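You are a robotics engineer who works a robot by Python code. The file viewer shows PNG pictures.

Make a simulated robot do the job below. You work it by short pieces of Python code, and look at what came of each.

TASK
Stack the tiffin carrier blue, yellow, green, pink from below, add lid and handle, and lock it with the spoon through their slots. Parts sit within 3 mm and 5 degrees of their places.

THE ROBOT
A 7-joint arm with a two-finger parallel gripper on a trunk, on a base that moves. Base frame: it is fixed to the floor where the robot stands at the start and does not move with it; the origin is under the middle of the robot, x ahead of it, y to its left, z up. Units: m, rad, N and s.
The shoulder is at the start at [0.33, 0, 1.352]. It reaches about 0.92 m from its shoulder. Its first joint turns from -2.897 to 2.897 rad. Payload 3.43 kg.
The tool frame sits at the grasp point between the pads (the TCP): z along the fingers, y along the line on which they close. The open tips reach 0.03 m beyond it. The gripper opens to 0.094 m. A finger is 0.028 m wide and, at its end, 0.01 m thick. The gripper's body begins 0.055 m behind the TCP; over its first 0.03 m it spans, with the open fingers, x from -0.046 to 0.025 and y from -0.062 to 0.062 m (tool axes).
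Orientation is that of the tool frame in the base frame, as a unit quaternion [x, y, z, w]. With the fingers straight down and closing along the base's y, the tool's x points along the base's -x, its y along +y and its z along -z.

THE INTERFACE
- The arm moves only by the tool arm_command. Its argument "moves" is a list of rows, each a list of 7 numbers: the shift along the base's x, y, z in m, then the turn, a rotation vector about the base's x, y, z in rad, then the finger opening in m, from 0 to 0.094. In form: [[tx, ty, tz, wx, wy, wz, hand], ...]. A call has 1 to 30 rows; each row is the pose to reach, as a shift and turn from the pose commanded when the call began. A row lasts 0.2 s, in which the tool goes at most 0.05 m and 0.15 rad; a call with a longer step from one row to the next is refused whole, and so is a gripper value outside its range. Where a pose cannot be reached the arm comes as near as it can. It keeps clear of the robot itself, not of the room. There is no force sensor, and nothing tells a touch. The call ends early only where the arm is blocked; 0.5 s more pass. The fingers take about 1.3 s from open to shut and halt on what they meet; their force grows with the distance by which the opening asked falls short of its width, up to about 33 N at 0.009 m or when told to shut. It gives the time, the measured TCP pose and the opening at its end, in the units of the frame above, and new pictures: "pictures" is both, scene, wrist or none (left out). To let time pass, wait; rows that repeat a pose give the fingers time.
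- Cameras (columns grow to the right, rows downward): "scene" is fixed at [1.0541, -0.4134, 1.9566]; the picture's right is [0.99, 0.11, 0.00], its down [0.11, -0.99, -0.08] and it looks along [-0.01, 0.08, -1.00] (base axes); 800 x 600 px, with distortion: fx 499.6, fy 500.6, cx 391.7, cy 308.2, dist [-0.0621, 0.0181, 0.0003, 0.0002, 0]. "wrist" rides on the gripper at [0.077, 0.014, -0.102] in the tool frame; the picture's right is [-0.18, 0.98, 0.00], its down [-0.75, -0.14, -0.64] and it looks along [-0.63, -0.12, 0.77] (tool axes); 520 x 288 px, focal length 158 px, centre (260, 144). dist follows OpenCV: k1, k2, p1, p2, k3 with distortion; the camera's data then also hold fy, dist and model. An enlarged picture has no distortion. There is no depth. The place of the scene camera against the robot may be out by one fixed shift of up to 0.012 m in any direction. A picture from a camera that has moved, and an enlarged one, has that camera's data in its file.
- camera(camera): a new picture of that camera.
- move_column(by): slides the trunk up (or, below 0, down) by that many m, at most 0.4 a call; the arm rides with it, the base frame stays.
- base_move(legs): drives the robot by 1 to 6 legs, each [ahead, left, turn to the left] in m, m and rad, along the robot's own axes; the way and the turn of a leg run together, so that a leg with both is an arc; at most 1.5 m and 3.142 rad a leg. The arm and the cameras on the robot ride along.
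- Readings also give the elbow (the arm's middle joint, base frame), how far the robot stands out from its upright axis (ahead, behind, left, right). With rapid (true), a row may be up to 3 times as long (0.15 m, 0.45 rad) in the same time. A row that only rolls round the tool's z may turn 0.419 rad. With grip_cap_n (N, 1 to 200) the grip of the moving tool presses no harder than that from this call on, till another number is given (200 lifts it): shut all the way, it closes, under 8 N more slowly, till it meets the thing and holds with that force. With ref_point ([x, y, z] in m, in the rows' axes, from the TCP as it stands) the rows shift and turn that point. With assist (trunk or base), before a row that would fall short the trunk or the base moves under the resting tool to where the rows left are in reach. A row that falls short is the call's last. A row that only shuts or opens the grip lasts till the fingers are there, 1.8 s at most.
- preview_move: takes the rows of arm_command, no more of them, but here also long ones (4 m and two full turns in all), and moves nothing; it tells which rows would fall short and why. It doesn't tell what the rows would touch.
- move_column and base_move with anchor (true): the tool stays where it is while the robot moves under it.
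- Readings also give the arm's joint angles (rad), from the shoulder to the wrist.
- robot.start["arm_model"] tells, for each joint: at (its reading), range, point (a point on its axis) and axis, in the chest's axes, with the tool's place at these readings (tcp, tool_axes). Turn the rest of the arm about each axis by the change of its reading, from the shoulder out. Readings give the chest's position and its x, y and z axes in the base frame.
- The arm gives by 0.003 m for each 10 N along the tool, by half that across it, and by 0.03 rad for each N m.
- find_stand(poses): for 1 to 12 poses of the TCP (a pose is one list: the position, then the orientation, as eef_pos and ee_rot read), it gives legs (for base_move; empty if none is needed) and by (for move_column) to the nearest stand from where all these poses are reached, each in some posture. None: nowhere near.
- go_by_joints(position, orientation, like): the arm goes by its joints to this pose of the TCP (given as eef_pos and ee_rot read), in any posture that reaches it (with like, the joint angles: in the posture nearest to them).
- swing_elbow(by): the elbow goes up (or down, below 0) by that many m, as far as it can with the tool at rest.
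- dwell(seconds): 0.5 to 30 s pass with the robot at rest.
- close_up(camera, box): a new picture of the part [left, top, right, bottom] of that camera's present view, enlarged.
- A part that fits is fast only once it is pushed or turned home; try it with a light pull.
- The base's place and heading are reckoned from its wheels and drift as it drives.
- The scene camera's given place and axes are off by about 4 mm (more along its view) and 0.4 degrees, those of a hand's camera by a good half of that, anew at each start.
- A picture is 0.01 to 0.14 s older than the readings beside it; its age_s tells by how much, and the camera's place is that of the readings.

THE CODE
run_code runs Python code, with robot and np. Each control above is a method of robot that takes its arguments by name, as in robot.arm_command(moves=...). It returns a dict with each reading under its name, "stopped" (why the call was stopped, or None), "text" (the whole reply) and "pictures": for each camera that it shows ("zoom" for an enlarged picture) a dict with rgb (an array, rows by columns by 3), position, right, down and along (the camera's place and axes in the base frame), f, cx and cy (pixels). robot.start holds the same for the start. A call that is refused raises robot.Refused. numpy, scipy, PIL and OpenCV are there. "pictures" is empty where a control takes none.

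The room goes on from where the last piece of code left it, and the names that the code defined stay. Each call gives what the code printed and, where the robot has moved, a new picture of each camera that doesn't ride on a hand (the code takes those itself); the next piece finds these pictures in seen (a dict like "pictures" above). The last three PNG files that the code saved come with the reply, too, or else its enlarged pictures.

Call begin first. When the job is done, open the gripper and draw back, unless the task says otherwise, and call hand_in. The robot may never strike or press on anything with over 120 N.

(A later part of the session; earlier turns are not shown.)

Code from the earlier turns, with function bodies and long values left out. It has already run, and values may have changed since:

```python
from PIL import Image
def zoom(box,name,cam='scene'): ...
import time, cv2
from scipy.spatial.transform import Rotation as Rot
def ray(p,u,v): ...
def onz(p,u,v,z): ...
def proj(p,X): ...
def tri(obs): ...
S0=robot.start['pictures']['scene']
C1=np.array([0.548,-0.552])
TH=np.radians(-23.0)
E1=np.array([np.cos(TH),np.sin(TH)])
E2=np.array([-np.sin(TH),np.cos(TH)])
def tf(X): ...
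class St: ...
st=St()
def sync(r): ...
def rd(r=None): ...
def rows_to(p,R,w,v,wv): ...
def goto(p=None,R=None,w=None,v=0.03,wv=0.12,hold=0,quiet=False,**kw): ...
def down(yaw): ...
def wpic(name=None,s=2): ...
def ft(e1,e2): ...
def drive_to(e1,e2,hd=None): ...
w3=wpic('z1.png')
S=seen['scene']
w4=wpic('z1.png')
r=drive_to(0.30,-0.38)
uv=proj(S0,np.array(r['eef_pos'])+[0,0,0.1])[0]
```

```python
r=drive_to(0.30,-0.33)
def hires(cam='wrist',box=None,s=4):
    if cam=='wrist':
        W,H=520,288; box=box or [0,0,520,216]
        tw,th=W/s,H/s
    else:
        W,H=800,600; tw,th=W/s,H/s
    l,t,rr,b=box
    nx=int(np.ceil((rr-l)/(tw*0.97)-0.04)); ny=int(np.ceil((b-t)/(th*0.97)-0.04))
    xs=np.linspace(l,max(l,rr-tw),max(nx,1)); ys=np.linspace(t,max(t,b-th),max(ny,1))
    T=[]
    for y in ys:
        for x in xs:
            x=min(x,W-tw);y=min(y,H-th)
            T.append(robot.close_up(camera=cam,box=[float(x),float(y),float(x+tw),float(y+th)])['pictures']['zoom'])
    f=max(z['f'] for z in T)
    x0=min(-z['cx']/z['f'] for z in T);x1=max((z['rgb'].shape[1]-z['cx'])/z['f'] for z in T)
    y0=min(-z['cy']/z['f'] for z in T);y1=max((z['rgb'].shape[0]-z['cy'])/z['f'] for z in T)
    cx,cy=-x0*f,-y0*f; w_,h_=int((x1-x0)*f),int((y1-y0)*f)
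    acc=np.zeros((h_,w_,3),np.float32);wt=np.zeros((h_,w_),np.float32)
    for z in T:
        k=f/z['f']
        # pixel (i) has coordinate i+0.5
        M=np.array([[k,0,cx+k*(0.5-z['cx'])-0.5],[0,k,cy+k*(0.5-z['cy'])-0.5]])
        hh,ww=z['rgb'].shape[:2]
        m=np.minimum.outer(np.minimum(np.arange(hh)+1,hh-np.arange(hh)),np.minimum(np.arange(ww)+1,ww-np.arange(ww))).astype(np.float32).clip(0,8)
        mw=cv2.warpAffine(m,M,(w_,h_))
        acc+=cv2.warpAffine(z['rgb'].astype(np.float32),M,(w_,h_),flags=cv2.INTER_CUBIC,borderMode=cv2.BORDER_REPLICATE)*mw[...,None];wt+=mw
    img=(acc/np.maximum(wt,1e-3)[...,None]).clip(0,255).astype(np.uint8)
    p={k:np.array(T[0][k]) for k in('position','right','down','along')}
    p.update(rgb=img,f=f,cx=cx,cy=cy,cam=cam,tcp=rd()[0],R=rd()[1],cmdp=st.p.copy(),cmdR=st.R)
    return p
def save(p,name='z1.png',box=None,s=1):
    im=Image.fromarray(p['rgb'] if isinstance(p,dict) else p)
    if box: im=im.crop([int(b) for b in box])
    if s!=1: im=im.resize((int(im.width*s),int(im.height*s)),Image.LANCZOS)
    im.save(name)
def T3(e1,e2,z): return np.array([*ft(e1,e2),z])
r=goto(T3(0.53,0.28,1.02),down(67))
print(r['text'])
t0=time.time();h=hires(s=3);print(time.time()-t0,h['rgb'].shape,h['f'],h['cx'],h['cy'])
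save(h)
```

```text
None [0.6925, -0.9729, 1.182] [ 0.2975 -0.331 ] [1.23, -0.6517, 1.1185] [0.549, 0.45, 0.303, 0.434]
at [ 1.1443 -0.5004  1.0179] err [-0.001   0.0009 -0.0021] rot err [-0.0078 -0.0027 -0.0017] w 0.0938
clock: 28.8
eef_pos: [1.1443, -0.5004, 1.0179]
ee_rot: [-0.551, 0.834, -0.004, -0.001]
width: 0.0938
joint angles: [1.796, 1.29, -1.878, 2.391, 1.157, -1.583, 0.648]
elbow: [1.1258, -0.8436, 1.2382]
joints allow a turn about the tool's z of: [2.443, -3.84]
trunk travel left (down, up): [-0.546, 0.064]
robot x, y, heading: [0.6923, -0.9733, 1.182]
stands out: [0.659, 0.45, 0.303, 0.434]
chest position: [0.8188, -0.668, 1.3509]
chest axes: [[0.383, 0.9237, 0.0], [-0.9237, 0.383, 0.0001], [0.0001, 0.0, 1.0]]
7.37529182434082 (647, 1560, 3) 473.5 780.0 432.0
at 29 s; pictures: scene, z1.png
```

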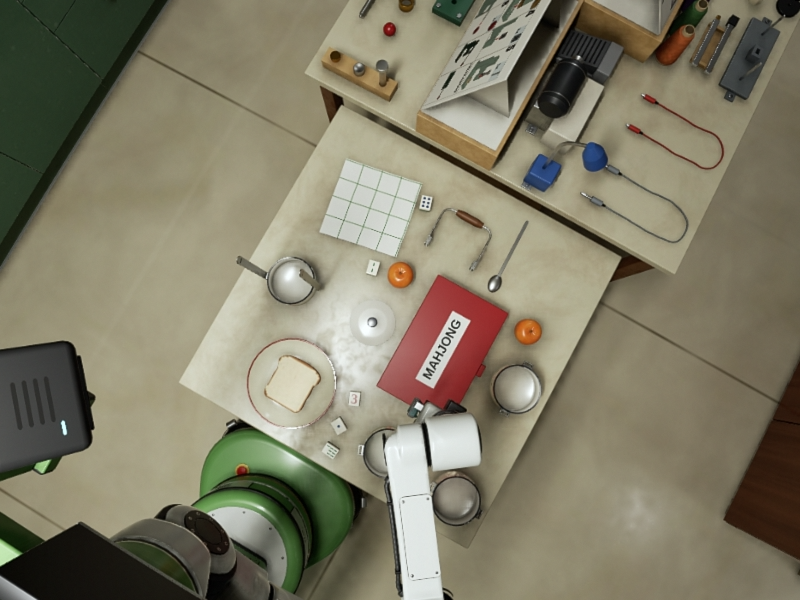

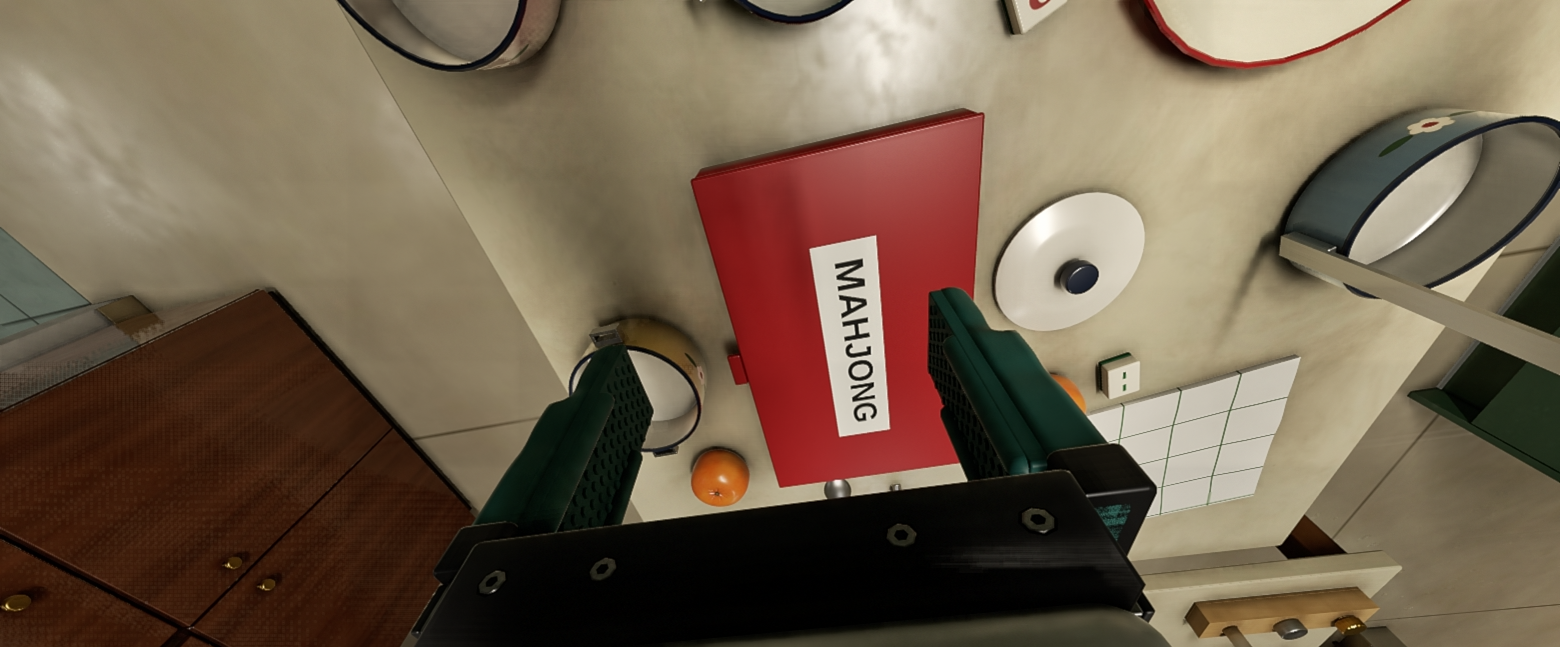

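```python
def settle(n=2,tol=0.0004,rtol=0.003):
    # correct the remaining pose error by offsetting the command; returns measured pose
    pt,Rt=st.p.copy(),st.R
    for i in range(n):
        pm,Rm=rd(); e=pt-pm; er=(Rt*Rm.inv()).as_rotvec()
        if np.linalg.norm(e)<tol and np.linalg.norm(er)<rtol: break
        goto(st.p+e,Rot.from_rotvec(er)*st.R,hold=2,quiet=True)
    pm,Rm=rd(); print('settled',pm-pt,(Rm*Rt.inv()).as_rotvec())
LC=np.mean([onz(h,u,v,0.77) for u,v in [(809,249),(876,236),(890,429),(839,436)]],0);print(LC,tf(LC))
CAM=np.array([0.077,0.014,-0.102])
Rc_=np.array([[-0.1855,0.9827,0.0005],[-0.7544,-0.1422,-0.6409],[-0.6296,-0.1193,0.7677]])
def aim(X,dist,R,uv=(260,65)):
    d=np.array([(uv[0]-260)/157.8,(uv[1]-144)/157.8,1]);d/=np.linalg.norm(d)
    return X-R.apply(CAM+dist*(d@Rc_))
def tilt(yaw,pitch=0,roll=0):
    return down(yaw)*Rot.from_euler('yx',[pitch,roll],degrees=True)
def look(X,half=(0.09,0.09,0.0),s=4,m=4):
    p=wpic()
    P=np.array([X+np.array(half)*[a,b,c] for a in(-1,1) for b in(-1,1) for c in(-1,1)])
    uv=proj(p,P); b=[max(0,uv[:,0].min()-m),max(0,uv[:,1].min()-m),min(520,uv[:,0].max()+m),min(288,uv[:,1].max()+m)]
    return hires(box=b,s=s)
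cal=[]
for yaw,pi,ro,dist,uv in [(67,0,0,0.25,(260,65)),(110,0,0,0.25,(260,65)),(157,0,0,0.25,(260,65)),(200,0,0,0.27,(260,65)),(157,0,0,0.33,(180,60)),(110,0,0,0.33,(350,50))]:
    R=tilt(yaw,pi,ro);p=aim(LC,dist,R,uv);print(tf(p),p[2])
    r=goto(p,R,hold=2); 
    r=robot.dwell(seconds=0.5); st.last=r; print('   ',rd()[0]-st.p,r['joint angles'])
    cal.append(look(LC,half=(0.06,0.08,0)))
print([c['rgb'].shape for c in cal])
def sheet(ps,name='z1.png',n=3,w=520,hh=360):
    im=Image.new('RGB',(w*n,hh*((len(ps)+n-1)//n)))
    for i,p in enumerate(ps):
        a=Image.fromarray(p['rgb'] if isinstance(p,dict) else p);a.thumbnail((w,hh));im.paste(a,((i%n)*w,(i//n)*hh))
    im.save(name)
sheet(cal)
```

```text
[ 1.1606 -0.3652  0.77  ] [0.4909 0.4113]
[0.4942 0.432 ] 0.911346838065467
at [ 1.1713 -0.3468  0.9109] err [-0.0004  0.0006 -0.0004] rot err [-0.0072  0.     -0.0017] w 0.0938
    [-0.0005  0.0004 -0.0004] [1.335, 1.112, -1.866, 1.852, 1.045, -1.447, 0.628]
[0.4792 0.4287] 0.911346838065467
at [ 1.1551 -0.3454  0.9099] err [-0.0015 -0.0008 -0.0014] rot err [-0.0034 -0.0049 -0.0037] w 0.0938
    [-0.0012 -0.0008 -0.0012] [1.297, 1.223, -1.972, 1.894, 1.096, -1.333, -0.01]
[0.4702 0.4146] 0.911346838065467
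at [ 1.1424 -0.3552  0.912 ] err [-0.0005 -0.0011  0.0007] rot err [-0.0043 -0.0012  0.0008] w 0.0938
    [-0.0006 -0.0008  0.0006] [1.274, 1.335, -2.082, 1.955, 1.138, -1.211, -0.742]
[0.4775 0.402 ] 0.9308145851107044
at [ 1.1445 -0.3686  0.9302] err [-0.0001 -0.0001 -0.0006] rot err [-0.0009 -0.0063 -0.0033] w 0.0938
    [-0.0001 -0.     -0.0006] [1.267, 1.48, -2.149, 2.03, 1.199, -1.112, -1.431]
[0.4496 0.2813] 0.9627666359155609
at [ 1.0696 -0.4686  0.9624] err [-0.0021  0.0001 -0.0004] rot err [-0.0024 -0.0016  0.0008] w 0.0938
    [-0.0018  0.0001 -0.0004] [1.573, 1.424, -2.196, 2.438, 0.981, -1.309, -0.569]
[0.5962 0.5152] 0.960718364955262
at [ 1.2952 -0.3103  0.9603] err [-0.003   0.0004 -0.0004] rot err [-0.0016  0.0011 -0.0037] w 0.0938
    [-0.0028  0.0001 -0.0004] [1.15, 1.34, -1.806, 1.438, 1.367, -1.312, -0.398]
[(516, 569, 3), (495, 520, 3), (498, 599, 3), (443, 520, 3), (452, 520, 3), (420, 524, 3)]
at 44 s; pictures: scene, z1.png
```

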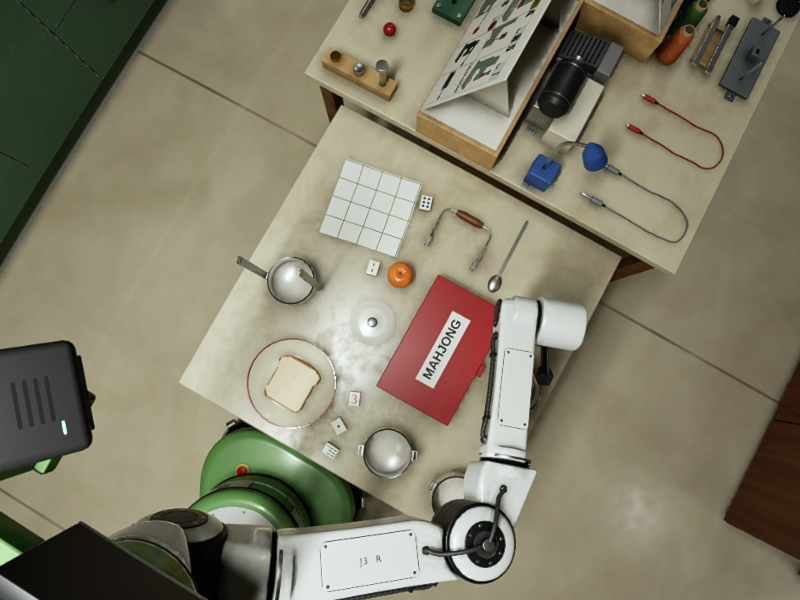

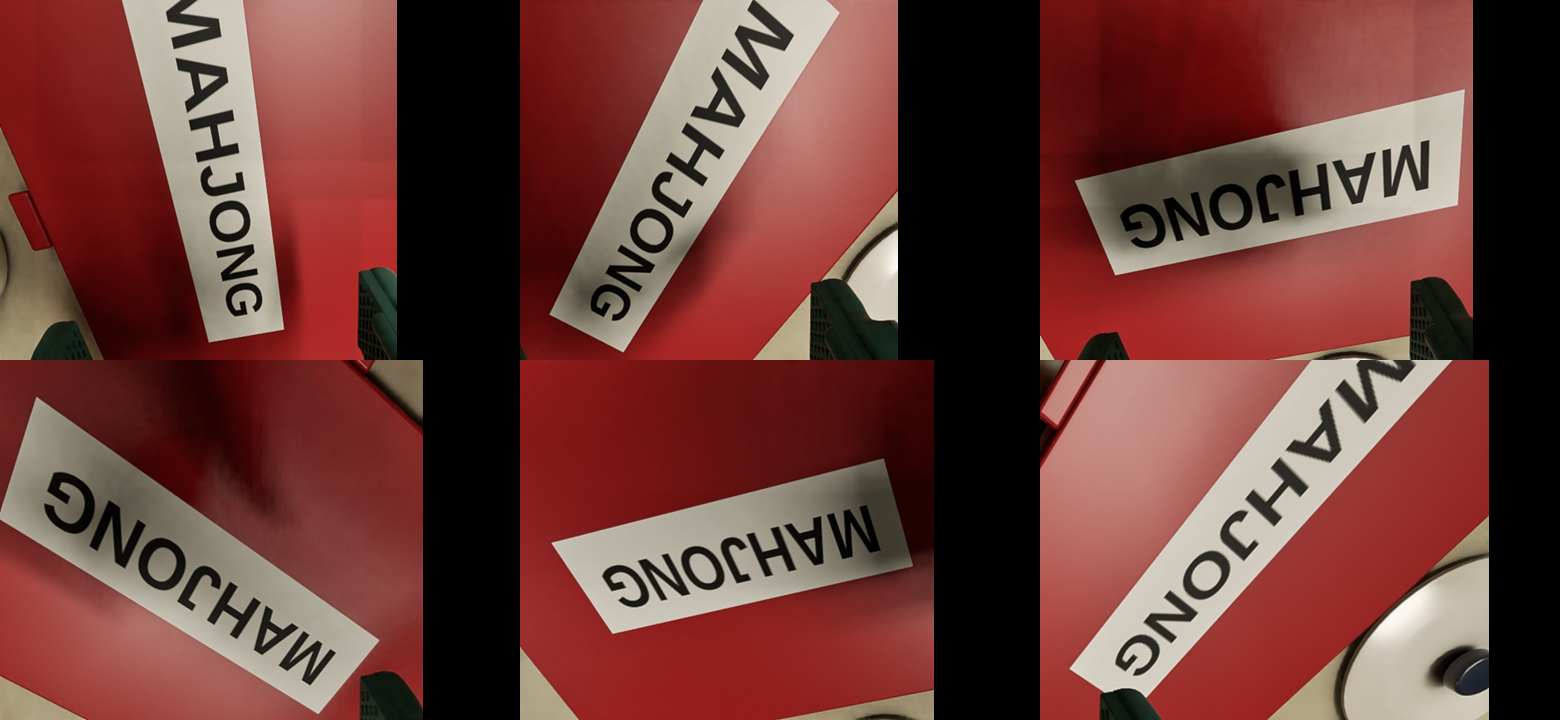

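```python
for yaw,pi,ro,dist,uv in [(67,20,0,0.33,(260,65)),(67,-25,0,0.33,(260,65)),(67,0,25,0.33,(260,65)),(67,0,-25,0.33,(260,65)),(20,0,0,0.30,(260,65)),(-23,0,0,0.28,(260,65)),(-23,-25,0,0.28,(260,70)),(-23,0,-20,0.28,(260,70))]:
    R=tilt(yaw,pi,ro);p=aim(LC,dist,R,uv);print(tf(p),p[2])
    r=goto(p,R,hold=2); 
    r=robot.dwell(seconds=0.5); st.last=r; print('   ',rd()[0]-st.p,r['joint angles'])
    cal.append(look(LC,half=(0.06,0.08,0)))
sheet(cal[6:],n=4,w=400,hh=300)
```

```text
[0.4907 0.4888] 0.9750871443900648
at [ 1.1888 -0.2925  0.9742] err [-0.0019  0.0013 -0.0009] rot err [-0.0016  0.0015 -0.0019] w 0.0938
    [-0.0018  0.0014 -0.0011] [0.963, 1.356, -1.785, 1.459, 1.557, -1.639, 0.536]
[0.4907 0.3211] 0.9698035506442455
at [ 1.1232 -0.4487  0.9682] err [-0.002  -0.0005 -0.0016] rot err [ 0.0005  0.0019 -0.002 ] w 0.0938
    [-0.0016 -0.0005 -0.0018] [1.89, 1.206, -2.211, 2.402, 0.555, -1.129, 0.771]
[0.3981 0.414 ] 0.9685957530125382
at [ 1.0753 -0.3257  0.9667] err [-0.0009  0.0008 -0.0019] rot err [-0.0003 -0.0014  0.0004] w 0.0938
    [-0.0012  0.0009 -0.0021] [1.049, 1.227, -1.99, 2.112, 0.89, -1.819, 1.176]
[0.5834 0.414 ] 0.9687618929562107
at [ 1.2461 -0.4003  0.9689] err [-0.0007 -0.0014  0.0001] rot err [-0.0024  0.002   0.001 ] w 0.0938
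    [-0.0009 -0.0015 -0.0001] [1.466, 1.192, -1.639, 1.606, 1.621, -1.456, 0.134]
[0.4986 0.417 ] 0.9600162056785604
at [ 1.1701 -0.3643  0.9595] err [ 0.0003 -0.0013 -0.0005] rot err [0.002  0.0003 0.0006] w 0.0938
    [ 0.0004 -0.0013 -0.0005] [1.398, 1.173, -1.82, 1.983, 1.108, -1.515, 1.475]
[0.5049 0.4094] 0.940548458633323
at [ 1.1704 -0.3727  0.9396] err [-0.0023 -0.0003 -0.0009] rot err [ 0.0028  0.0035 -0.0055] w 0.0938
    [-0.0026 -0.0002 -0.001 ] [1.442, 1.035, -1.772, 1.96, 1.005, -1.6, 2.145]
[0.426  0.4107] 0.9259849436906206
at [ 1.1002 -0.3405  0.9255] err [-0.0004 -0.0001 -0.0005] rot err [ 0.0051  0.0013 -0.0017] w 0.0938
    [-0.0003 -0.0002 -0.0003] [1.168, 1.021, -1.972, 2.016, 0.665, -1.857, 2.545]
[0.498 0.353] 0.928404125951413
at [ 1.1426 -0.4209  0.9261] err [-0.0017  0.0008 -0.0023] rot err [-0.0009 -0.0031  0.0021] w 0.0938
    [-0.0016  0.0009 -0.0024] [1.806, 1.049, -2.121, 2.231, 0.623, -1.234, 2.215]
at 63 s; pictures: scene, z1.png
```

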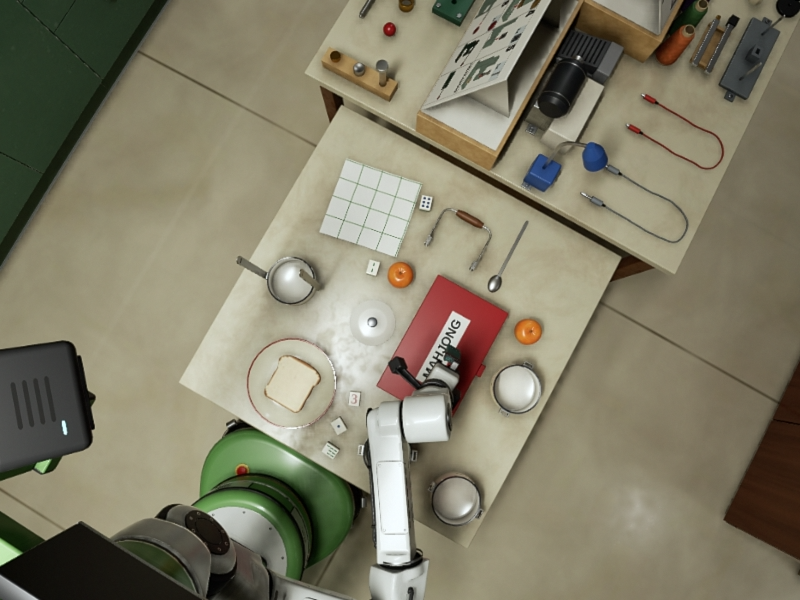

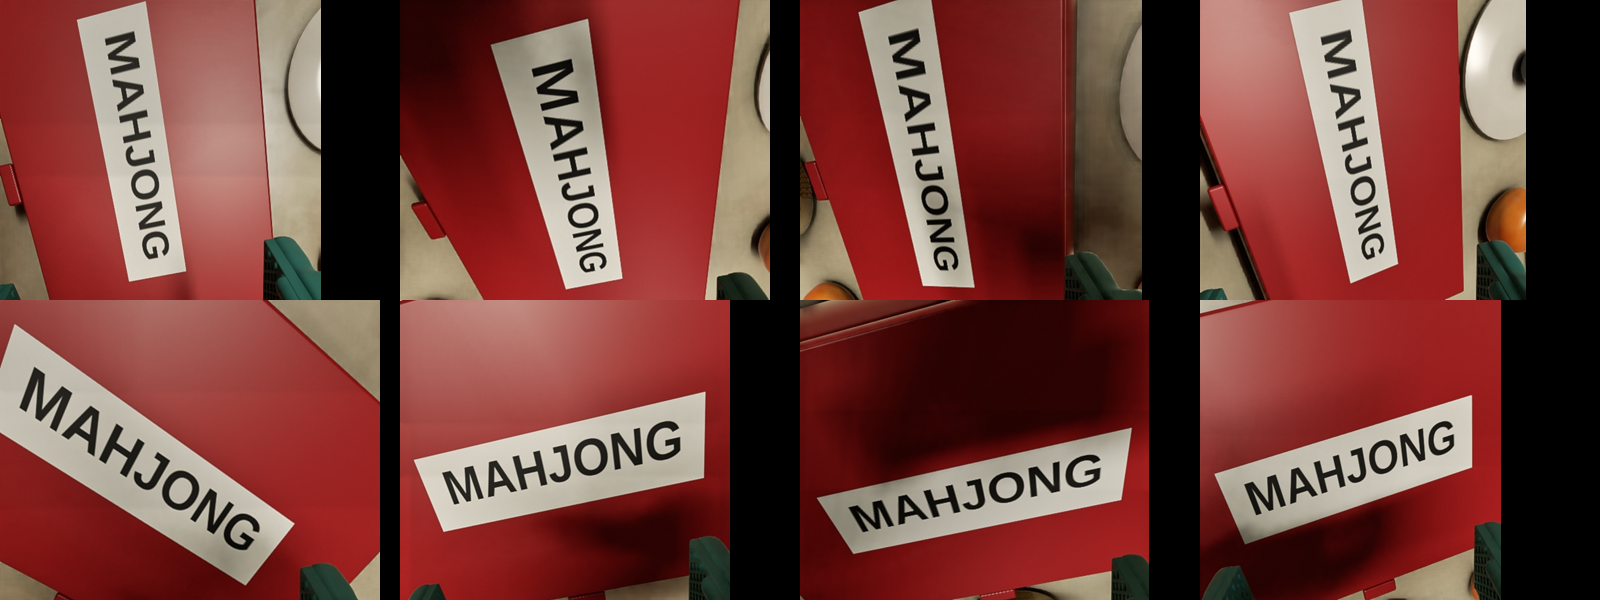

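```python
from scipy.optimize import least_squares
def rect(p,O,U,V,n,m,res):
    # picture resampled on the plane O+ U*i*res + V*j*res, centred
    ii,jj=np.meshgrid((np.arange(n)-(n-1)/2)*res,(np.arange(m)-(m-1)/2)*res)
    X=O+ii.reshape(-1,1)*U+jj.reshape(-1,1)*V
    uv=proj(p,X)-0.5
    mx=uv[:,0].reshape(m,n).astype(np.float32);my=uv[:,1].reshape(m,n).astype(np.float32)
    H,W=p['rgb'].shape[:2]
    return cv2.remap(p['rgb'],mx,my,cv2.INTER_CUBIC),((mx>2)&(mx<W-3)&(my>2)&(my<H-3))
e1=np.array([*E1,0]);e2=np.array([*E2,0]);ez=np.array([0,0,1.])
res=0.0003;N,M=640,280
Rs=[rect(c,LC,e2,e1,N,M,res) for c in cal]
def prep(a):
    g=a[...,1].astype(np.float32); bg=cv2.GaussianBlur(cv2.dilate(g,np.ones((31,31))),(0,0),8)
    return cv2.GaussianBlur(g/np.maximum(bg,60),(0,0),1.2)
ref=prep(Rs[11][0])
pts=np.array([(x,y) for x in np.linspace(130,510,5) for y in (85,140,195)],float)
obs=[]
for i,(a,mk) in enumerate(Rs):
    g=prep(a); Hm=np.eye(3,dtype=np.float32)
    mk2=mk.copy(); mk2[:30]=0;mk2[-30:]=0;mk2[:,:50]=0;mk2[:,-50:]=0
    for sg in (8,3,0.5):
        cc,Hm=cv2.findTransformECC(cv2.GaussianBlur(ref,(0,0),sg),cv2.GaussianBlur(g,(0,0),sg),Hm,cv2.MOTION_HOMOGRAPHY,(3,100,1e-6),cv2.erode(mk2.astype(np.uint8),np.ones((9,9))),1)
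    q=cv2.perspectiveTransform(pts[None],Hm.astype(float))[0]
    ok=mk[q[:,1].astype(int),q[:,0].astype(int)]
    X=LC+np.outer((q[:,0]-(N-1)/2)*res,e2)+np.outer((q[:,1]-(M-1)/2)*res,e1)
    uv=proj(cal[i],X); c=cal[i]
    obs.append((np.c_[(uv[:,0]-c['cx'])/c['f'],(uv[:,1]-c['cy'])/c['f']],ok))
    print(i,round(cc,3),((q-pts).mean(0)*res*1000).round(2),ok.sum())
def camR(c): return np.array([c['right'],c['down'],c['along']]).T
P0=LC+np.outer((pts[:,0]-(N-1)/2)*res,e2)+np.outer((pts[:,1]-(M-1)/2)*res,e1)
def resid(x,usef=False):
    dt,dr,k=x[:3],x[3:6],1+(x[6] if usef else 0); P=P0+x[7:].reshape(-1,3); out=[]
    for c,(o,ok) in zip(cal,obs):
        Rc=camR(c); pos=c['position']+Rc@dt; Rn=Rc@Rot.from_rotvec(dr).as_matrix()
        Y=(P-pos)@Rn; out.append((((k*Y[:,:2]/Y[:,2:]-o)*Y[:,2:])*ok[:,None]).ravel()*1000)
    return np.concatenate(out)
for usef in(False,True):
    sol=least_squares(resid,np.zeros(7+P0.size),args=(usef,))
    rr=sol.fun.reshape(len(cal),-1,2)
    print(sol.x[:7],np.sqrt((sol.fun**2).mean()),(P0+sol.x[7:].reshape(-1,3))[:,2]);print(rr.mean(1).round(2).T)
    if not usef: HE=sol.x[:6].copy(); PL=P0+sol.x[7:].reshape(-1,3)
sheet([a for a,m in Rs],n=4,w=400,hh=175)
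```

```text
0 0.986 [ 4.49 -3.9 ] 15
Traceback (most recent call last):
  File "code15", line 25, in <module>
    ok=mk[q[:,1].astype(int),q[:,0].astype(int)]
       ~~^^^^^^^^^^^^^^^^^^^^^^^^^^^^^^^^^^^^^^^
IndexError: index 453 is out of bounds for axis 0 with size 280
at 63 s; pictures: none, as the robot has not moved
```

```python
def match_all(LC):
    Rs=[rect(c,LC,e2,e1,N,M,res) for c in cal]; ref=prep(Rs[11][0]); obs=[]
    for i,(a,mk) in enumerate(Rs):
        g=prep(a)
        mt=cv2.matchTemplate(g,ref[80:200,170:470],cv2.TM_CCOEFF_NORMED); _,mv,_,ml=cv2.minMaxLoc(mt)
        Hm=np.array([[1,0,ml[0]-170],[0,1,ml[1]-80]],np.float32)
        m8=cv2.erode(mk.astype(np.uint8),np.ones((35,35)))
        x0,y0=60,40; rf=ref[y0:-y0,x0:-x0]; Hm[0,2]+=x0;Hm[1,2]+=y0
        cc,Hm=cv2.findTransformECC(cv2.GaussianBlur(rf,(0,0),3),cv2.GaussianBlur(g,(0,0),3),Hm,cv2.MOTION_AFFINE,(3,100,1e-6),m8,1)
        Hm=np.vstack([Hm,[0,0,1]]).astype(np.float32)
        cc,Hm=cv2.findTransformECC(rf,g,Hm,cv2.MOTION_HOMOGRAPHY,(3,100,1e-6),m8,1)
        q=cv2.perspectiveTransform((pts-[x0,y0])[None],Hm.astype(float))[0]
        ok=mk[q[:,1].astype(int).clip(0,M-1),q[:,0].astype(int).clip(0,N-1)]
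        X=LC+np.outer((q[:,0]-(N-1)/2)*res,e2)+np.outer((q[:,1]-(M-1)/2)*res,e1)
        uv=proj(cal[i],X); c=cal[i]
        obs.append((np.c_[(uv[:,0]-c['cx'])/c['f'],(uv[:,1]-c['cy'])/c['f']],ok))
        print(i,round(mv,2),round(cc,3),((q-pts).mean(0)*res*1000).round(2),ok.sum())
    return Rs,obs
Rs,obs=match_all(LC)
def camR(c): return np.array([c['right'],c['down'],c['along']]).T
P0=LC+np.outer((pts[:,0]-(N-1)/2)*res,e2)+np.outer((pts[:,1]-(M-1)/2)*res,e1)
def resid(x,usef=False):
    dt,dr,k=x[:3],x[3:6],1+(x[6] if usef else 0); P=P0+x[7:].reshape(-1,3); out=[]
    for c,(o,ok) in zip(cal,obs):
        Rc=camR(c); pos=c['position']+Rc@dt; Rn=Rc@Rot.from_rotvec(dr).as_matrix()
        Y=(P-pos)@Rn; out.append((((k*Y[:,:2]/Y[:,2:]-o)*Y[:,2:])*ok[:,None]).ravel()*1000)
    return np.concatenate(out)
for usef in(False,True):
    sol=least_squares(resid,np.zeros(7+P0.size),args=(usef,))
    rr=sol.fun.reshape(len(cal),-1,2)
    print(sol.x[:7],np.sqrt((sol.fun**2).mean()),(P0+sol.x[7:].reshape(-1,3))[:,2]);print(rr.mean(1).round(2).T)
    if not usef: HE=sol.x[:6].copy(); PL=P0+sol.x[7:].reshape(-1,3)
sheet([a for a,m in Rs],n=4,w=400,hh=175)
```

```text
0 0.99 0.982 [ 4.48 -3.91] 15
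1 0.99 0.962 [ 3.12 -6.31] 15
2 0.97 0.952 [ 1.43 -9.18] 15
3 0.99 0.968 [-1.55 -8.24] 15
4 0.99 0.98 [ 4.02 -8.28] 15
5 1.0 0.976 [ 3.37 -7.47] 15
6 0.99 0.981 [ 3.26 -3.53] 15
7 0.97 0.974 [10.07 -3.22] 15
8 0.99 0.945 [6.09 0.79] 15
9 0.99 0.987 [ 5.56 -7.79] 15
10 1.0 0.998 [ 2.68 -0.82] 15
11 1.0 1.0 [-0. -0.] 15
12 0.99 0.906 [-0.25  3.64] 15
13 0.99 0.982 [ 0.75 -0.22] 15
[-0.0011  0.0026 -0.0024  0.0137  0.0039  0.0024 -2.9994] 0.5052652621366734 [0.7771 0.7771 0.7771 0.777  0.777  0.7769 0.7769 0.7768 0.7767 0.7769
 0.7768 0.7766 0.7768 0.7767 0.7765]
[[-0.03 -0.12 -0.01  0.07  0.33  0.39 -0.22 -0.02  0.53 -1.22  0.   -0.56
  -0.26  1.12]
 [-0.14  0.92 -0.8   0.01  0.31  0.37 -0.42  0.03 -0.47  0.3   0.19 -0.46
   0.56 -0.42]]
[-0.0012  0.0013  0.0004  0.0084  0.0045  0.0024 -0.014 ] 0.4999836397988929 [0.7771 0.777  0.777  0.777  0.7769 0.7768 0.777  0.7768 0.7767 0.777
 0.7768 0.7766 0.777  0.7768 0.7766]
[[-0.01 -0.07 -0.01  0.01  0.34  0.39 -0.23 -0.05  0.51 -1.24 -0.01 -0.52
  -0.23  1.11]
 [-0.18  0.91 -0.75  0.01  0.29  0.37 -0.4   0.03 -0.46  0.3   0.18 -0.47
   0.57 -0.4 ]]
at 63 s; pictures: z1.png
```

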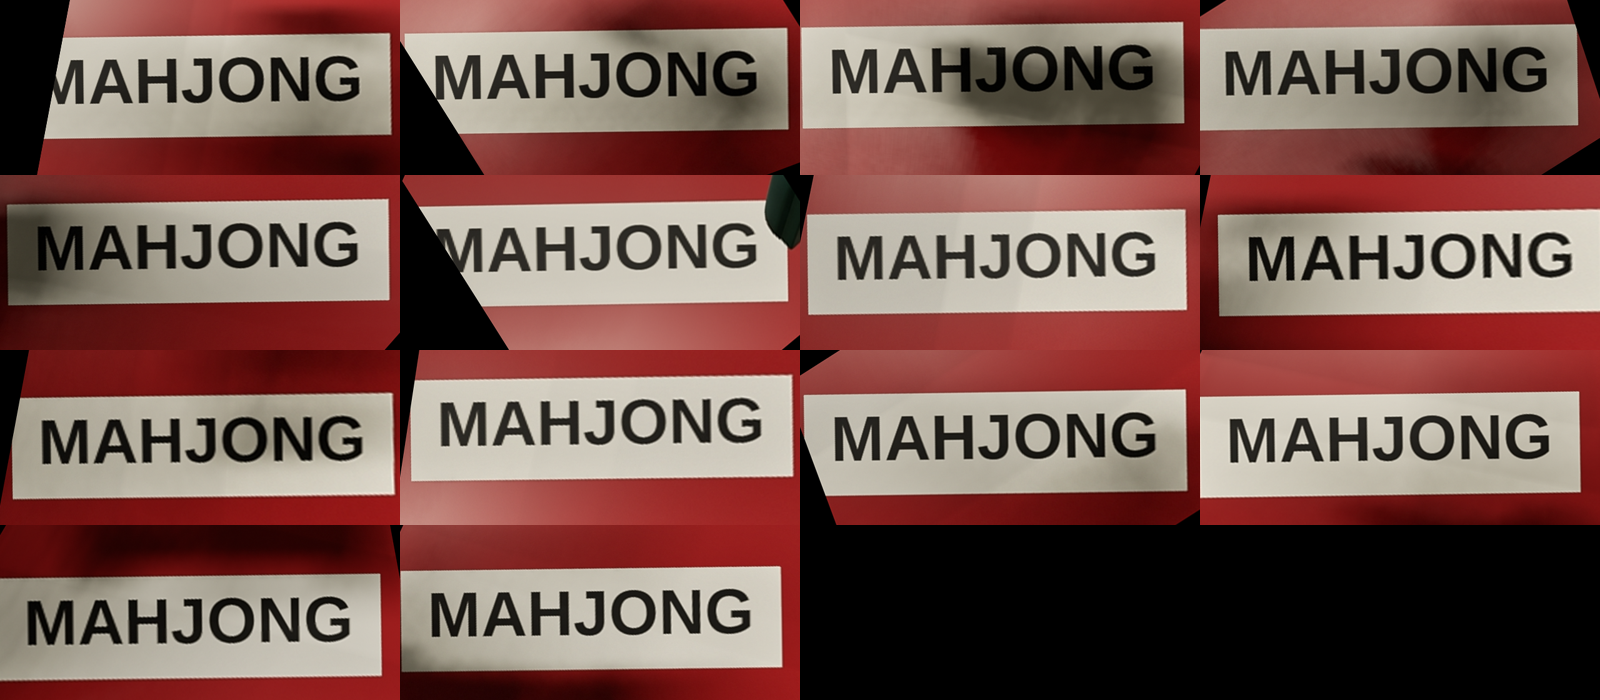

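```python
for c in cal:
    print(c['R'].inv().apply(c['position']-c['tcp']),(c['R'].inv()*Rot.from_matrix(camR(c))).as_rotvec())
LC2=PL.mean(0); LC=LC2.copy()
Rs,obs=match_all(LC)
P0=LC+np.outer((pts[:,0]-(N-1)/2)*res,e2)+np.outer((pts[:,1]-(M-1)/2)*res,e1)
nv=len(cal)
def resid2(x,sp=0.0004,sr=0.001,so=0.00012):
    dt,dr,k=x[:3],x[3:6],1+x[6]; V=x[7:7+6*nv].reshape(nv,6); P=P0+x[7+6*nv:].reshape(-1,3); out=[dt/0.002,dr/0.004,[x[6]/0.002],(V[:,:3]/sp).ravel(),(V[:,3:]/sr).ravel()]
    for c,(o,ok),v in zip(cal,obs,V):
        Rc=camR(c); pos=c['position']+Rc@dt; Rn=Rc@Rot.from_rotvec(dr).as_matrix()
        Q=Rot.from_rotvec(v[3:]).as_matrix(); pos=c['tcp']+Q@(pos-c['tcp'])+v[:3]; Rn=Q@Rn
        Y=(P-pos)@Rn; out.append((((k*Y[:,:2]/Y[:,2:]-o)*Y[:,2:])*ok[:,None]).ravel()/so)
    return np.concatenate(out)
sol=least_squares(resid2,np.zeros(7+6*nv+P0.size),x_scale=0.001)
cov=np.linalg.inv(sol.jac.T@sol.jac)
print(sol.x[:7],np.sqrt(np.diag(cov))[:7]); print('obs rms mm',np.sqrt((sol.fun[7+6*nv:]**2).mean())*0.12)
V=sol.x[7:7+6*nv].reshape(nv,6);print((V*1000).round(2))
PL=P0+sol.x[7+6*nv:].reshape(-1,3);print(PL[:,2])
print(np.array([(c['cmdp']-c['tcp'])*1000 for c in cal]).round(2))
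```

```text
[ 0.0778  0.0158 -0.102 ] [-0.5057 -0.6093  1.6751]
[ 0.0771  0.0163 -0.1035] [-0.502  -0.6094  1.676 ]
[ 0.0745  0.0154 -0.1016] [-0.507  -0.6109  1.6762]
[ 0.0752  0.0138 -0.1032] [-0.5087 -0.6095  1.6741]
[ 0.0757  0.0152 -0.1029] [-0.5035 -0.6112  1.6762]
[ 0.0773  0.0152 -0.1034] [-0.5065 -0.6075  1.6746]
[ 0.0773  0.0152 -0.1026] [-0.5055 -0.6127  1.6775]
[ 0.0757  0.0145 -0.1027] [-0.5052 -0.6106  1.6742]
[ 0.0764  0.0147 -0.1017] [-0.5036 -0.6142  1.6755]
[ 0.0769  0.0163 -0.1019] [-0.5076 -0.6101  1.6783]
[ 0.0778  0.0151 -0.1037] [-0.5055 -0.6073  1.675 ]
[ 0.0753  0.0148 -0.1028] [-0.5069 -0.6097  1.6768]
[ 0.0782  0.0137 -0.102 ] [-0.507  -0.6111  1.678 ]
[ 0.0778  0.0131 -0.1039] [-0.5075 -0.6098  1.6791]
0 1.0 0.966 [ 2.46 -2.61] 15
1 0.99 0.943 [ 1.29 -3.78] 15
2 0.97 0.951 [ 0.74 -5.85] 15
3 0.99 0.968 [-0.99 -5.15] 15
4 0.99 0.957 [ 0.26 -5.77] 15
5 1.0 0.973 [ 3.78 -2.35] 15
6 0.99 0.979 [ 3.76 -2.22] 15
7 0.98 0.956 [ 4.13 -2.  ] 15
8 0.99 0.868 [ 3.85 -1.32] 15
9 0.99 0.98 [ 3.39 -3.28] 15
10 0.99 0.995 [ 1.44 -0.61] 15
11 1.0 1.0 [ 0. -0.] 15
12 0.99 0.795 [-0.15 -0.63] 15
13 1.0 0.956 [-1.74 -0.58] 15
[ 0.0001 -0.0002 -0.0032  0.0038  0.0005 -0.0007  0.0005] [0.0003 0.0005 0.0007 0.0012 0.0013 0.0014 0.0013]
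obs rms mm 0.07038836077710824
[[ 0.45  0.2  -0.29 -0.11 -0.55  0.1 ]
 [ 0.19  1.24 -0.32  0.58 -0.15 -0.26]
 [ 0.52 -0.06  0.06 -0.29 -0.15 -0.32]
 [-0.1  -0.07 -0.52  0.01  0.34 -0.01]
 [ 0.05 -0.05 -0.35 -0.35  0.01  0.11]
 [-0.72 -0.29  0.33  0.21  0.62 -2.38]
 [-0.2  -0.46  0.37 -0.73  0.51  0.73]
 [-0.22 -0.36 -0.01  0.15 -0.03  0.29]
 [-0.93 -0.35  0.34 -0.25  1.24  0.38]
 [ 0.51 -0.36 -0.68 -0.65 -1.21  0.3 ]
 [ 0.34  0.12 -0.79 -0.01 -0.49 -0.33]
 [-0.41 -0.21  0.4  -0.16  0.23 -0.17]
 [ 0.01 -0.18  1.02 -0.73  0.18  0.34]
 [ 0.5   0.82  0.43  1.03 -0.55  0.83]]
[0.7767 0.7768 0.7769 0.7768 0.7768 0.7769 0.7768 0.7768 0.7768 0.7769
 0.7768 0.7768 0.777  0.7769 0.7768]
[[ 0.49 -0.42  0.45]
 [ 1.2   0.75  1.25]
 [ 0.55  0.78 -0.55]
 [ 0.11  0.02  0.61]
 [ 1.82 -0.14  0.37]
 [ 2.76 -0.08  0.42]
 [ 1.82 -1.4   1.09]
 [ 1.59  0.53  1.8 ]
 [ 1.22 -0.87  2.1 ]
 [ 0.88  1.53  0.06]
 [-0.35  1.3   0.52]
 [ 2.58  0.17  1.05]
 [ 0.3   0.17  0.28]
 [ 1.64 -0.87  2.4 ]]
at 63 s; pictures: none, as the robot has not moved
```

```python
mt=np.mean([c['R'].inv().apply(c['position']-c['tcp']) for c in cal],0)
mR=Rot.concatenate([c['R'].inv()*Rot.from_matrix(camR(c)) for c in cal]).mean()
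print(mt,mR.as_matrix().T)
A=[]
for c,v in zip(cal,V):
    Rt=Rot.from_matrix(camR(c))*mR.inv(); pt=c['position']-Rt.apply(mt)
    ptrue=pt+v[:3]; Rtrue=Rot.from_rotvec(v[3:])*Rt
    A.append(np.r_[pt-c['cmdp'],(Rt*c['cmdR'].inv()).as_rotvec(),c['tcp']-c['cmdp'],(c['R']*c['cmdR'].inv()).as_rotvec(),ptrue-c['cmdp'],(Rtrue*c['cmdR'].inv()).as_rotvec()]*1000)
A=np.array(A)
with np.printoptions(precision=1,linewidth=200): print(A);print(A.mean(0));print(A.std(0))
for i in range(3):
    r=robot.dwell(seconds=0.5); p=wpic(); print(r['eef_pos'],r['ee_rot'],p['position'],p['along'])
```

```text
[ 0.0766  0.0149 -0.1027] [[-0.1843  0.9829  0.0004]
 [-0.7531 -0.141  -0.6427]
 [-0.6316 -0.1188  0.7662]]
[[-1.9 -0.3 -1.2 -5.  -0.2 -0.4 -0.5  0.4 -0.4 -4.4 -0.5 -1.7 -1.4 -0.1 -1.5 -5.1 -0.8 -0.3]
 [-2.1 -1.8 -0.7 -3.4 -4.3 -3.7 -1.2 -0.8 -1.2 -1.1 -1.6 -3.7 -1.9 -0.6 -1.  -2.8 -4.5 -3.9]
 [-2.8 -0.3 -0.4 -4.  -0.   0.7 -0.6 -0.8  0.6 -4.3 -1.2  0.8 -2.3 -0.4 -0.4 -4.3 -0.2  0.3]
 [-1.9  0.2  0.  -2.7 -5.3 -2.9 -0.1 -0.  -0.6 -0.9 -6.3 -5.3 -2.   0.2 -0.5 -2.7 -4.9 -2.9]
 [-2.7  0.4 -0.2 -3.  -2.8  0.2 -1.8  0.1 -0.4 -4.3 -1.2  0.8 -2.6  0.4 -0.5 -3.3 -2.8  0.3]
 [-3.  -0.8  0.2 -1.5  1.  -1.3 -2.8  0.1 -0.4 -0.  -0.  -3.7 -3.8 -1.1  0.5 -1.2  1.6 -3.7]
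 [-2.1  0.9 -0.9  0.5  1.  -1.  -1.8  1.4 -1.1  0.2  3.   0.5 -2.3  0.4 -0.6 -0.2  1.5 -0.3]
 [-0.9  0.1 -1.5 -1.5  1.9 -0.8 -1.6 -0.5 -1.8 -0.6  3.5 -1.8 -1.1 -0.3 -1.5 -1.4  1.9 -0.5]
 [-0.2  0.8 -2.6  0.   0.5  1.3 -1.2  0.9 -2.1  0.5  4.4  1.8 -1.1  0.4 -2.3 -0.2  1.7  1.7]
 [-2.4 -1.1 -0.2 -1.8  0.4  0.6 -0.9 -1.5 -0.1 -2.7 -1.1  2.5 -1.9 -1.4 -0.9 -2.5 -0.8  0.9]
 [-1.  -1.4  0.3  2.4  2.5  2.7  0.4 -1.3 -0.5  2.   0.3  0.6 -0.7 -1.2 -0.5  2.4  2.   2.4]
 [-1.3 -0.7 -0.9  4.   4.8 -1.5 -2.6 -0.2 -1.   3.2  5.5 -1.2 -1.7 -1.  -0.5  3.8  5.  -1.7]
 [-1.8 -0.9 -1.5  4.1  2.  -1.6 -0.3 -0.2 -0.3  3.2  3.7 -0.3 -1.7 -1.1 -0.5  3.3  2.2 -1.3]
 [-3.5 -0.7 -1.8 -0.8 -3.4 -0.4 -1.6  0.9 -2.4 -2.9 -2.7  2.  -3.   0.2 -1.4  0.3 -3.9  0.4]]
[-2.  -0.4 -0.8 -0.9 -0.2 -0.6 -1.2 -0.1 -0.8 -0.9  0.4 -0.6 -2.  -0.4 -0.8 -1.  -0.2 -0.6]
[0.9 0.8 0.8 2.7 2.7 1.6 0.9 0.8 0.8 2.5 3.1 2.3 0.8 0.6 0.6 2.6 2.8 1.8]
[1.1426, -0.4208, 0.9261] [0.195, 0.965, 0.169, 0.036] [ 1.0617 -0.4117  1.0279] [ 0.6427 -0.1093 -0.7583]
[1.1427, -0.4208, 0.9261] [0.195, 0.965, 0.169, 0.036] [ 1.0617 -0.4117  1.0279] [ 0.6427 -0.1093 -0.7583]
[1.1426, -0.4208, 0.926] [0.195, 0.965, 0.169, 0.036] [ 1.0617 -0.4117  1.0279] [ 0.6427 -0.1093 -0.7583]
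at 65 s; pictures: scene
```

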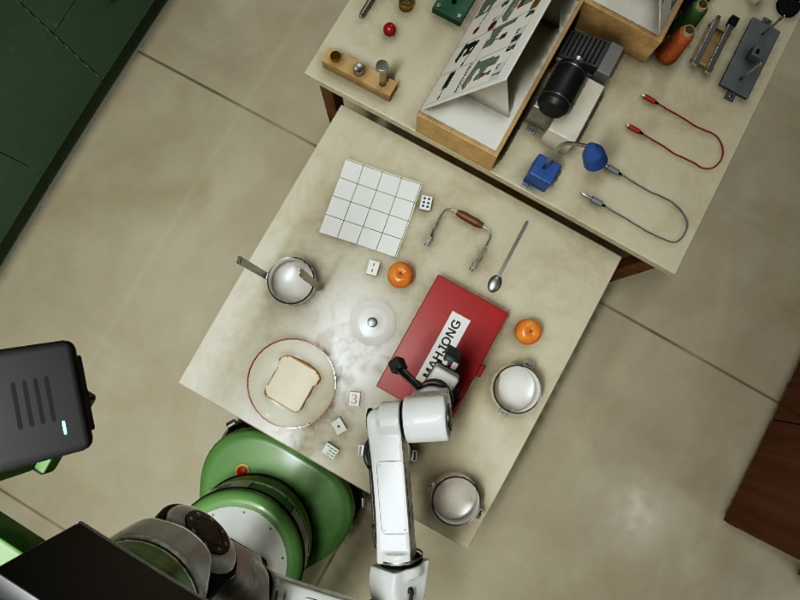

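```python
def fused(c):
    Rt=Rot.from_matrix(camR(c))*mR.inv()
    Rf=Rot.concatenate([Rt,c['R']]).mean(weights=[0.65,0.35])
    pf=0.5*((c['position']-Rf.apply(mt))+c['tcp'])
    return pf,Rf
FP=[fused(c) for c in cal]
def resid3(x,sp=0.00035,sr=0.0008,so=0.0001):
    dt,dr=x[:3],x[3:6]; V=x[6:6+6*nv].reshape(nv,6); P=P0+x[6+6*nv:].reshape(-1,3); out=[dt/0.002,dr/0.004,(V[:,:3]/sp).ravel(),(V[:,3:]/sr).ravel()]
    for (pf,Rf),(o,ok),v in zip(FP,obs,V):
        Rt=Rot.from_rotvec(v[3:])*Rf; pos=pf+v[:3]+Rt.apply(mt+dt); Rn=(Rt*mR*Rot.from_rotvec(dr)).as_matrix()
        Y=(P-pos)@Rn; out.append((((Y[:,:2]/Y[:,2:]-o)*Y[:,2:])*ok[:,None]).ravel()/so)
    return np.concatenate(out)
sol=least_squares(resid3,np.zeros(6+6*nv+P0.size),x_scale=0.001)
cov=np.linalg.inv(sol.jac.T@sol.jac)
print(sol.x[:6],np.sqrt(np.diag(cov))[:6]); V=sol.x[6:6+6*nv].reshape(nv,6); print(V.std(0)*1000)
PL=P0+sol.x[6+6*nv:].reshape(-1,3);print(PL[:,2].mean())
HT=mt+sol.x[:3]; HR=mR*Rot.from_rotvec(sol.x[3:6]); print(HT)
def setcam(q,pf,Rf):
    Rn=(Rf*HR).as_matrix(); q.update(position=pf+Rf.apply(HT),right=Rn[:,0],down=Rn[:,1],along=Rn[:,2],tp=pf,tR=Rf); return q
def fix(c):
    if 'tp' in c: return c
    if 'tcp' not in c: c=dict(c,tcp=rd()[0],R=rd()[1],cmdp=st.p.copy(),cmdR=st.R)
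    pf,Rf=fused(c); return setcam(dict(c),pf,Rf)
def intool(c):
    return setcam(dict(c),np.zeros(3),Rot.identity())
_hires=hires
def hires(cam='wrist',box=None,s=4):
    p=_hires(cam,box,s)
    return fix(p) if cam=='wrist' else p
def look(X,half=(0.09,0.09,0.0),s=4,m=4):
    p=fix(wpic())
    P=np.array([X+np.array(half)*[a,b,c] for a in(-1,1) for b in(-1,1) for c in(-1,1)])
    uv=proj(p,P); b=[max(0,uv[:,0].min()-m),max(0,uv[:,1].min()-m),min(520,uv[:,0].max()+m),min(288,uv[:,1].max()+m)]
    return hires(box=b,s=s)
st.p=st.p+np.array([-0.0016,-0.0003,-0.0008])
def mv(p=None,R=None,w=None,**k):
    r=goto(p,R,w,hold=k.pop('hold',2),**k); return r
mv(T3(0.45,0.35,1.14),down(67))
mv(T3(0.25,0.38,1.14),down(157))
b1=hires(s=3);save(b1)
print(st.last['text'])
```

```text
[ 0.002   0.0001 -0.002   0.004   0.0015 -0.0012] [0.0003 0.0003 0.0006 0.0009 0.0012 0.0012]
[0.3034 0.3162 0.4575 0.3521 0.4289 0.5597]
0.7762059866064288
[ 0.0787  0.0151 -0.1047]
at [ 1.1002 -0.4071  1.141 ] err [ 0.0012 -0.0014  0.001 ] rot err [-0.0011 -0.0055  0.0028] w 0.0938
at [ 0.927  -0.3     1.1408] err [ 0.0004 -0.0001  0.0008] rot err [-0.0028 -0.0035 -0.0032] w 0.0938
clock: 71.3
eef_pos: [0.927, -0.3, 1.1408]
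ee_rot: [0.98, -0.201, 0.002, 0.001]
width: 0.0938
joint angles: [0.922, 1.686, -1.691, 2.416, 1.559, -1.41, -0.072]
elbow: [1.1706, -0.5393, 1.4003]
joints allow a turn about the tool's z of: [2.967, -2.793]
trunk travel left (down, up): [-0.557, 0.053]
robot x, y, heading: [0.6923, -0.9733, 1.182]
stands out: [0.774, 0.45, 0.303, 0.345]
chest position: [0.8191, -0.6679, 1.3617]
chest axes: [[0.383, 0.9237, -0.0002], [-0.9237, 0.383, 0.0], [0.0001, 0.0002, 1.0]]
at 71 s; pictures: scene, z1.png
```

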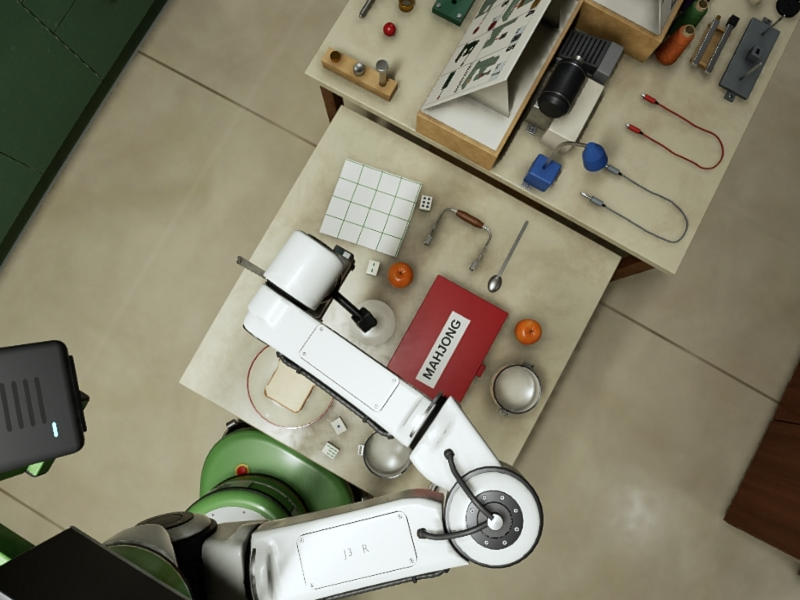

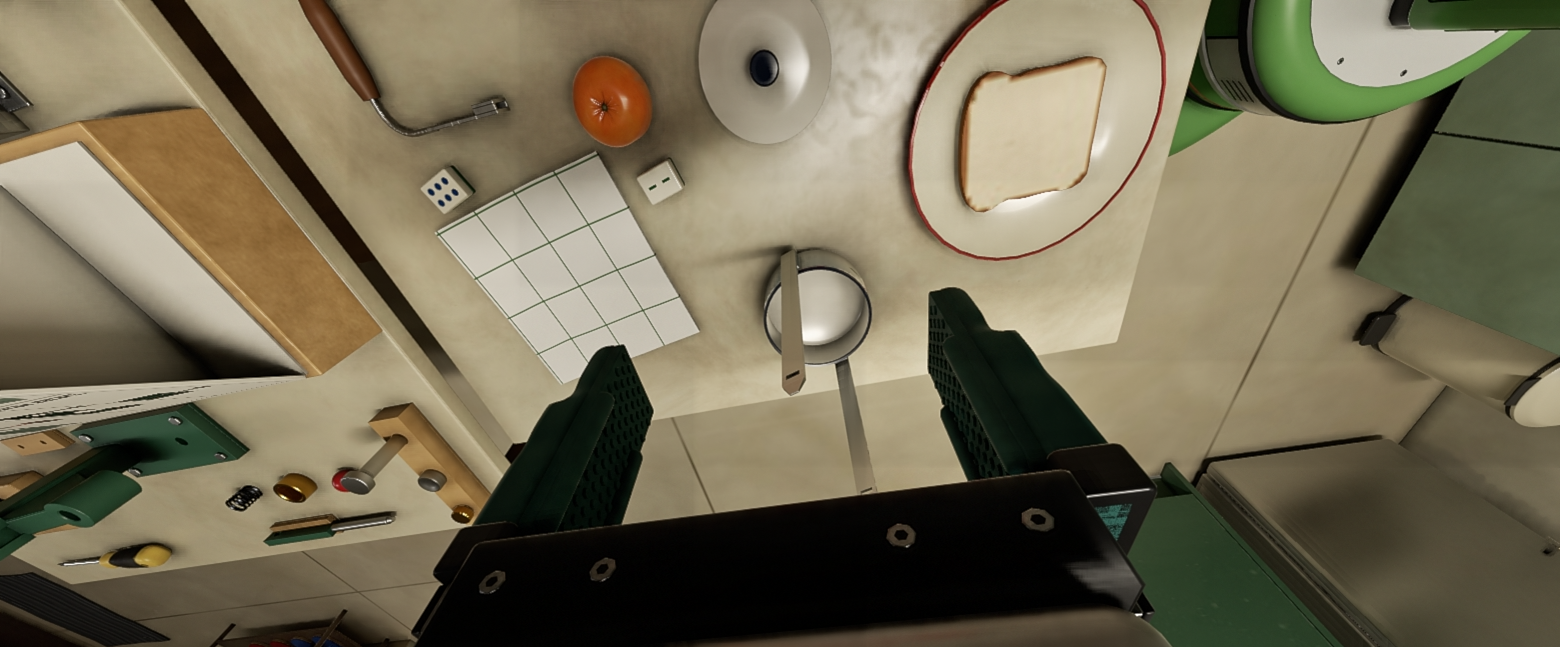

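```python
mv(T3(0.10,0.30,1.12),down(157))
b2=hires(s=3);save(b2,'z1.png')
mv(T3(0.10,0.38,1.12),down(67))
b3=hires(s=3);save(b3,'z2.png')
```

```text
at [ 0.7578 -0.3136  1.1197] err [ 0.0005  0.0013 -0.0003] rot err [-0.0047 -0.0031  0.0008] w 0.0938
at [ 0.7894 -0.2396  1.1201] err [0.0009 0.0017 0.0001] rot err [-0.005   0.0039 -0.    ] w 0.0938
at 77 s; pictures: scene, z1.png, z2.png
```

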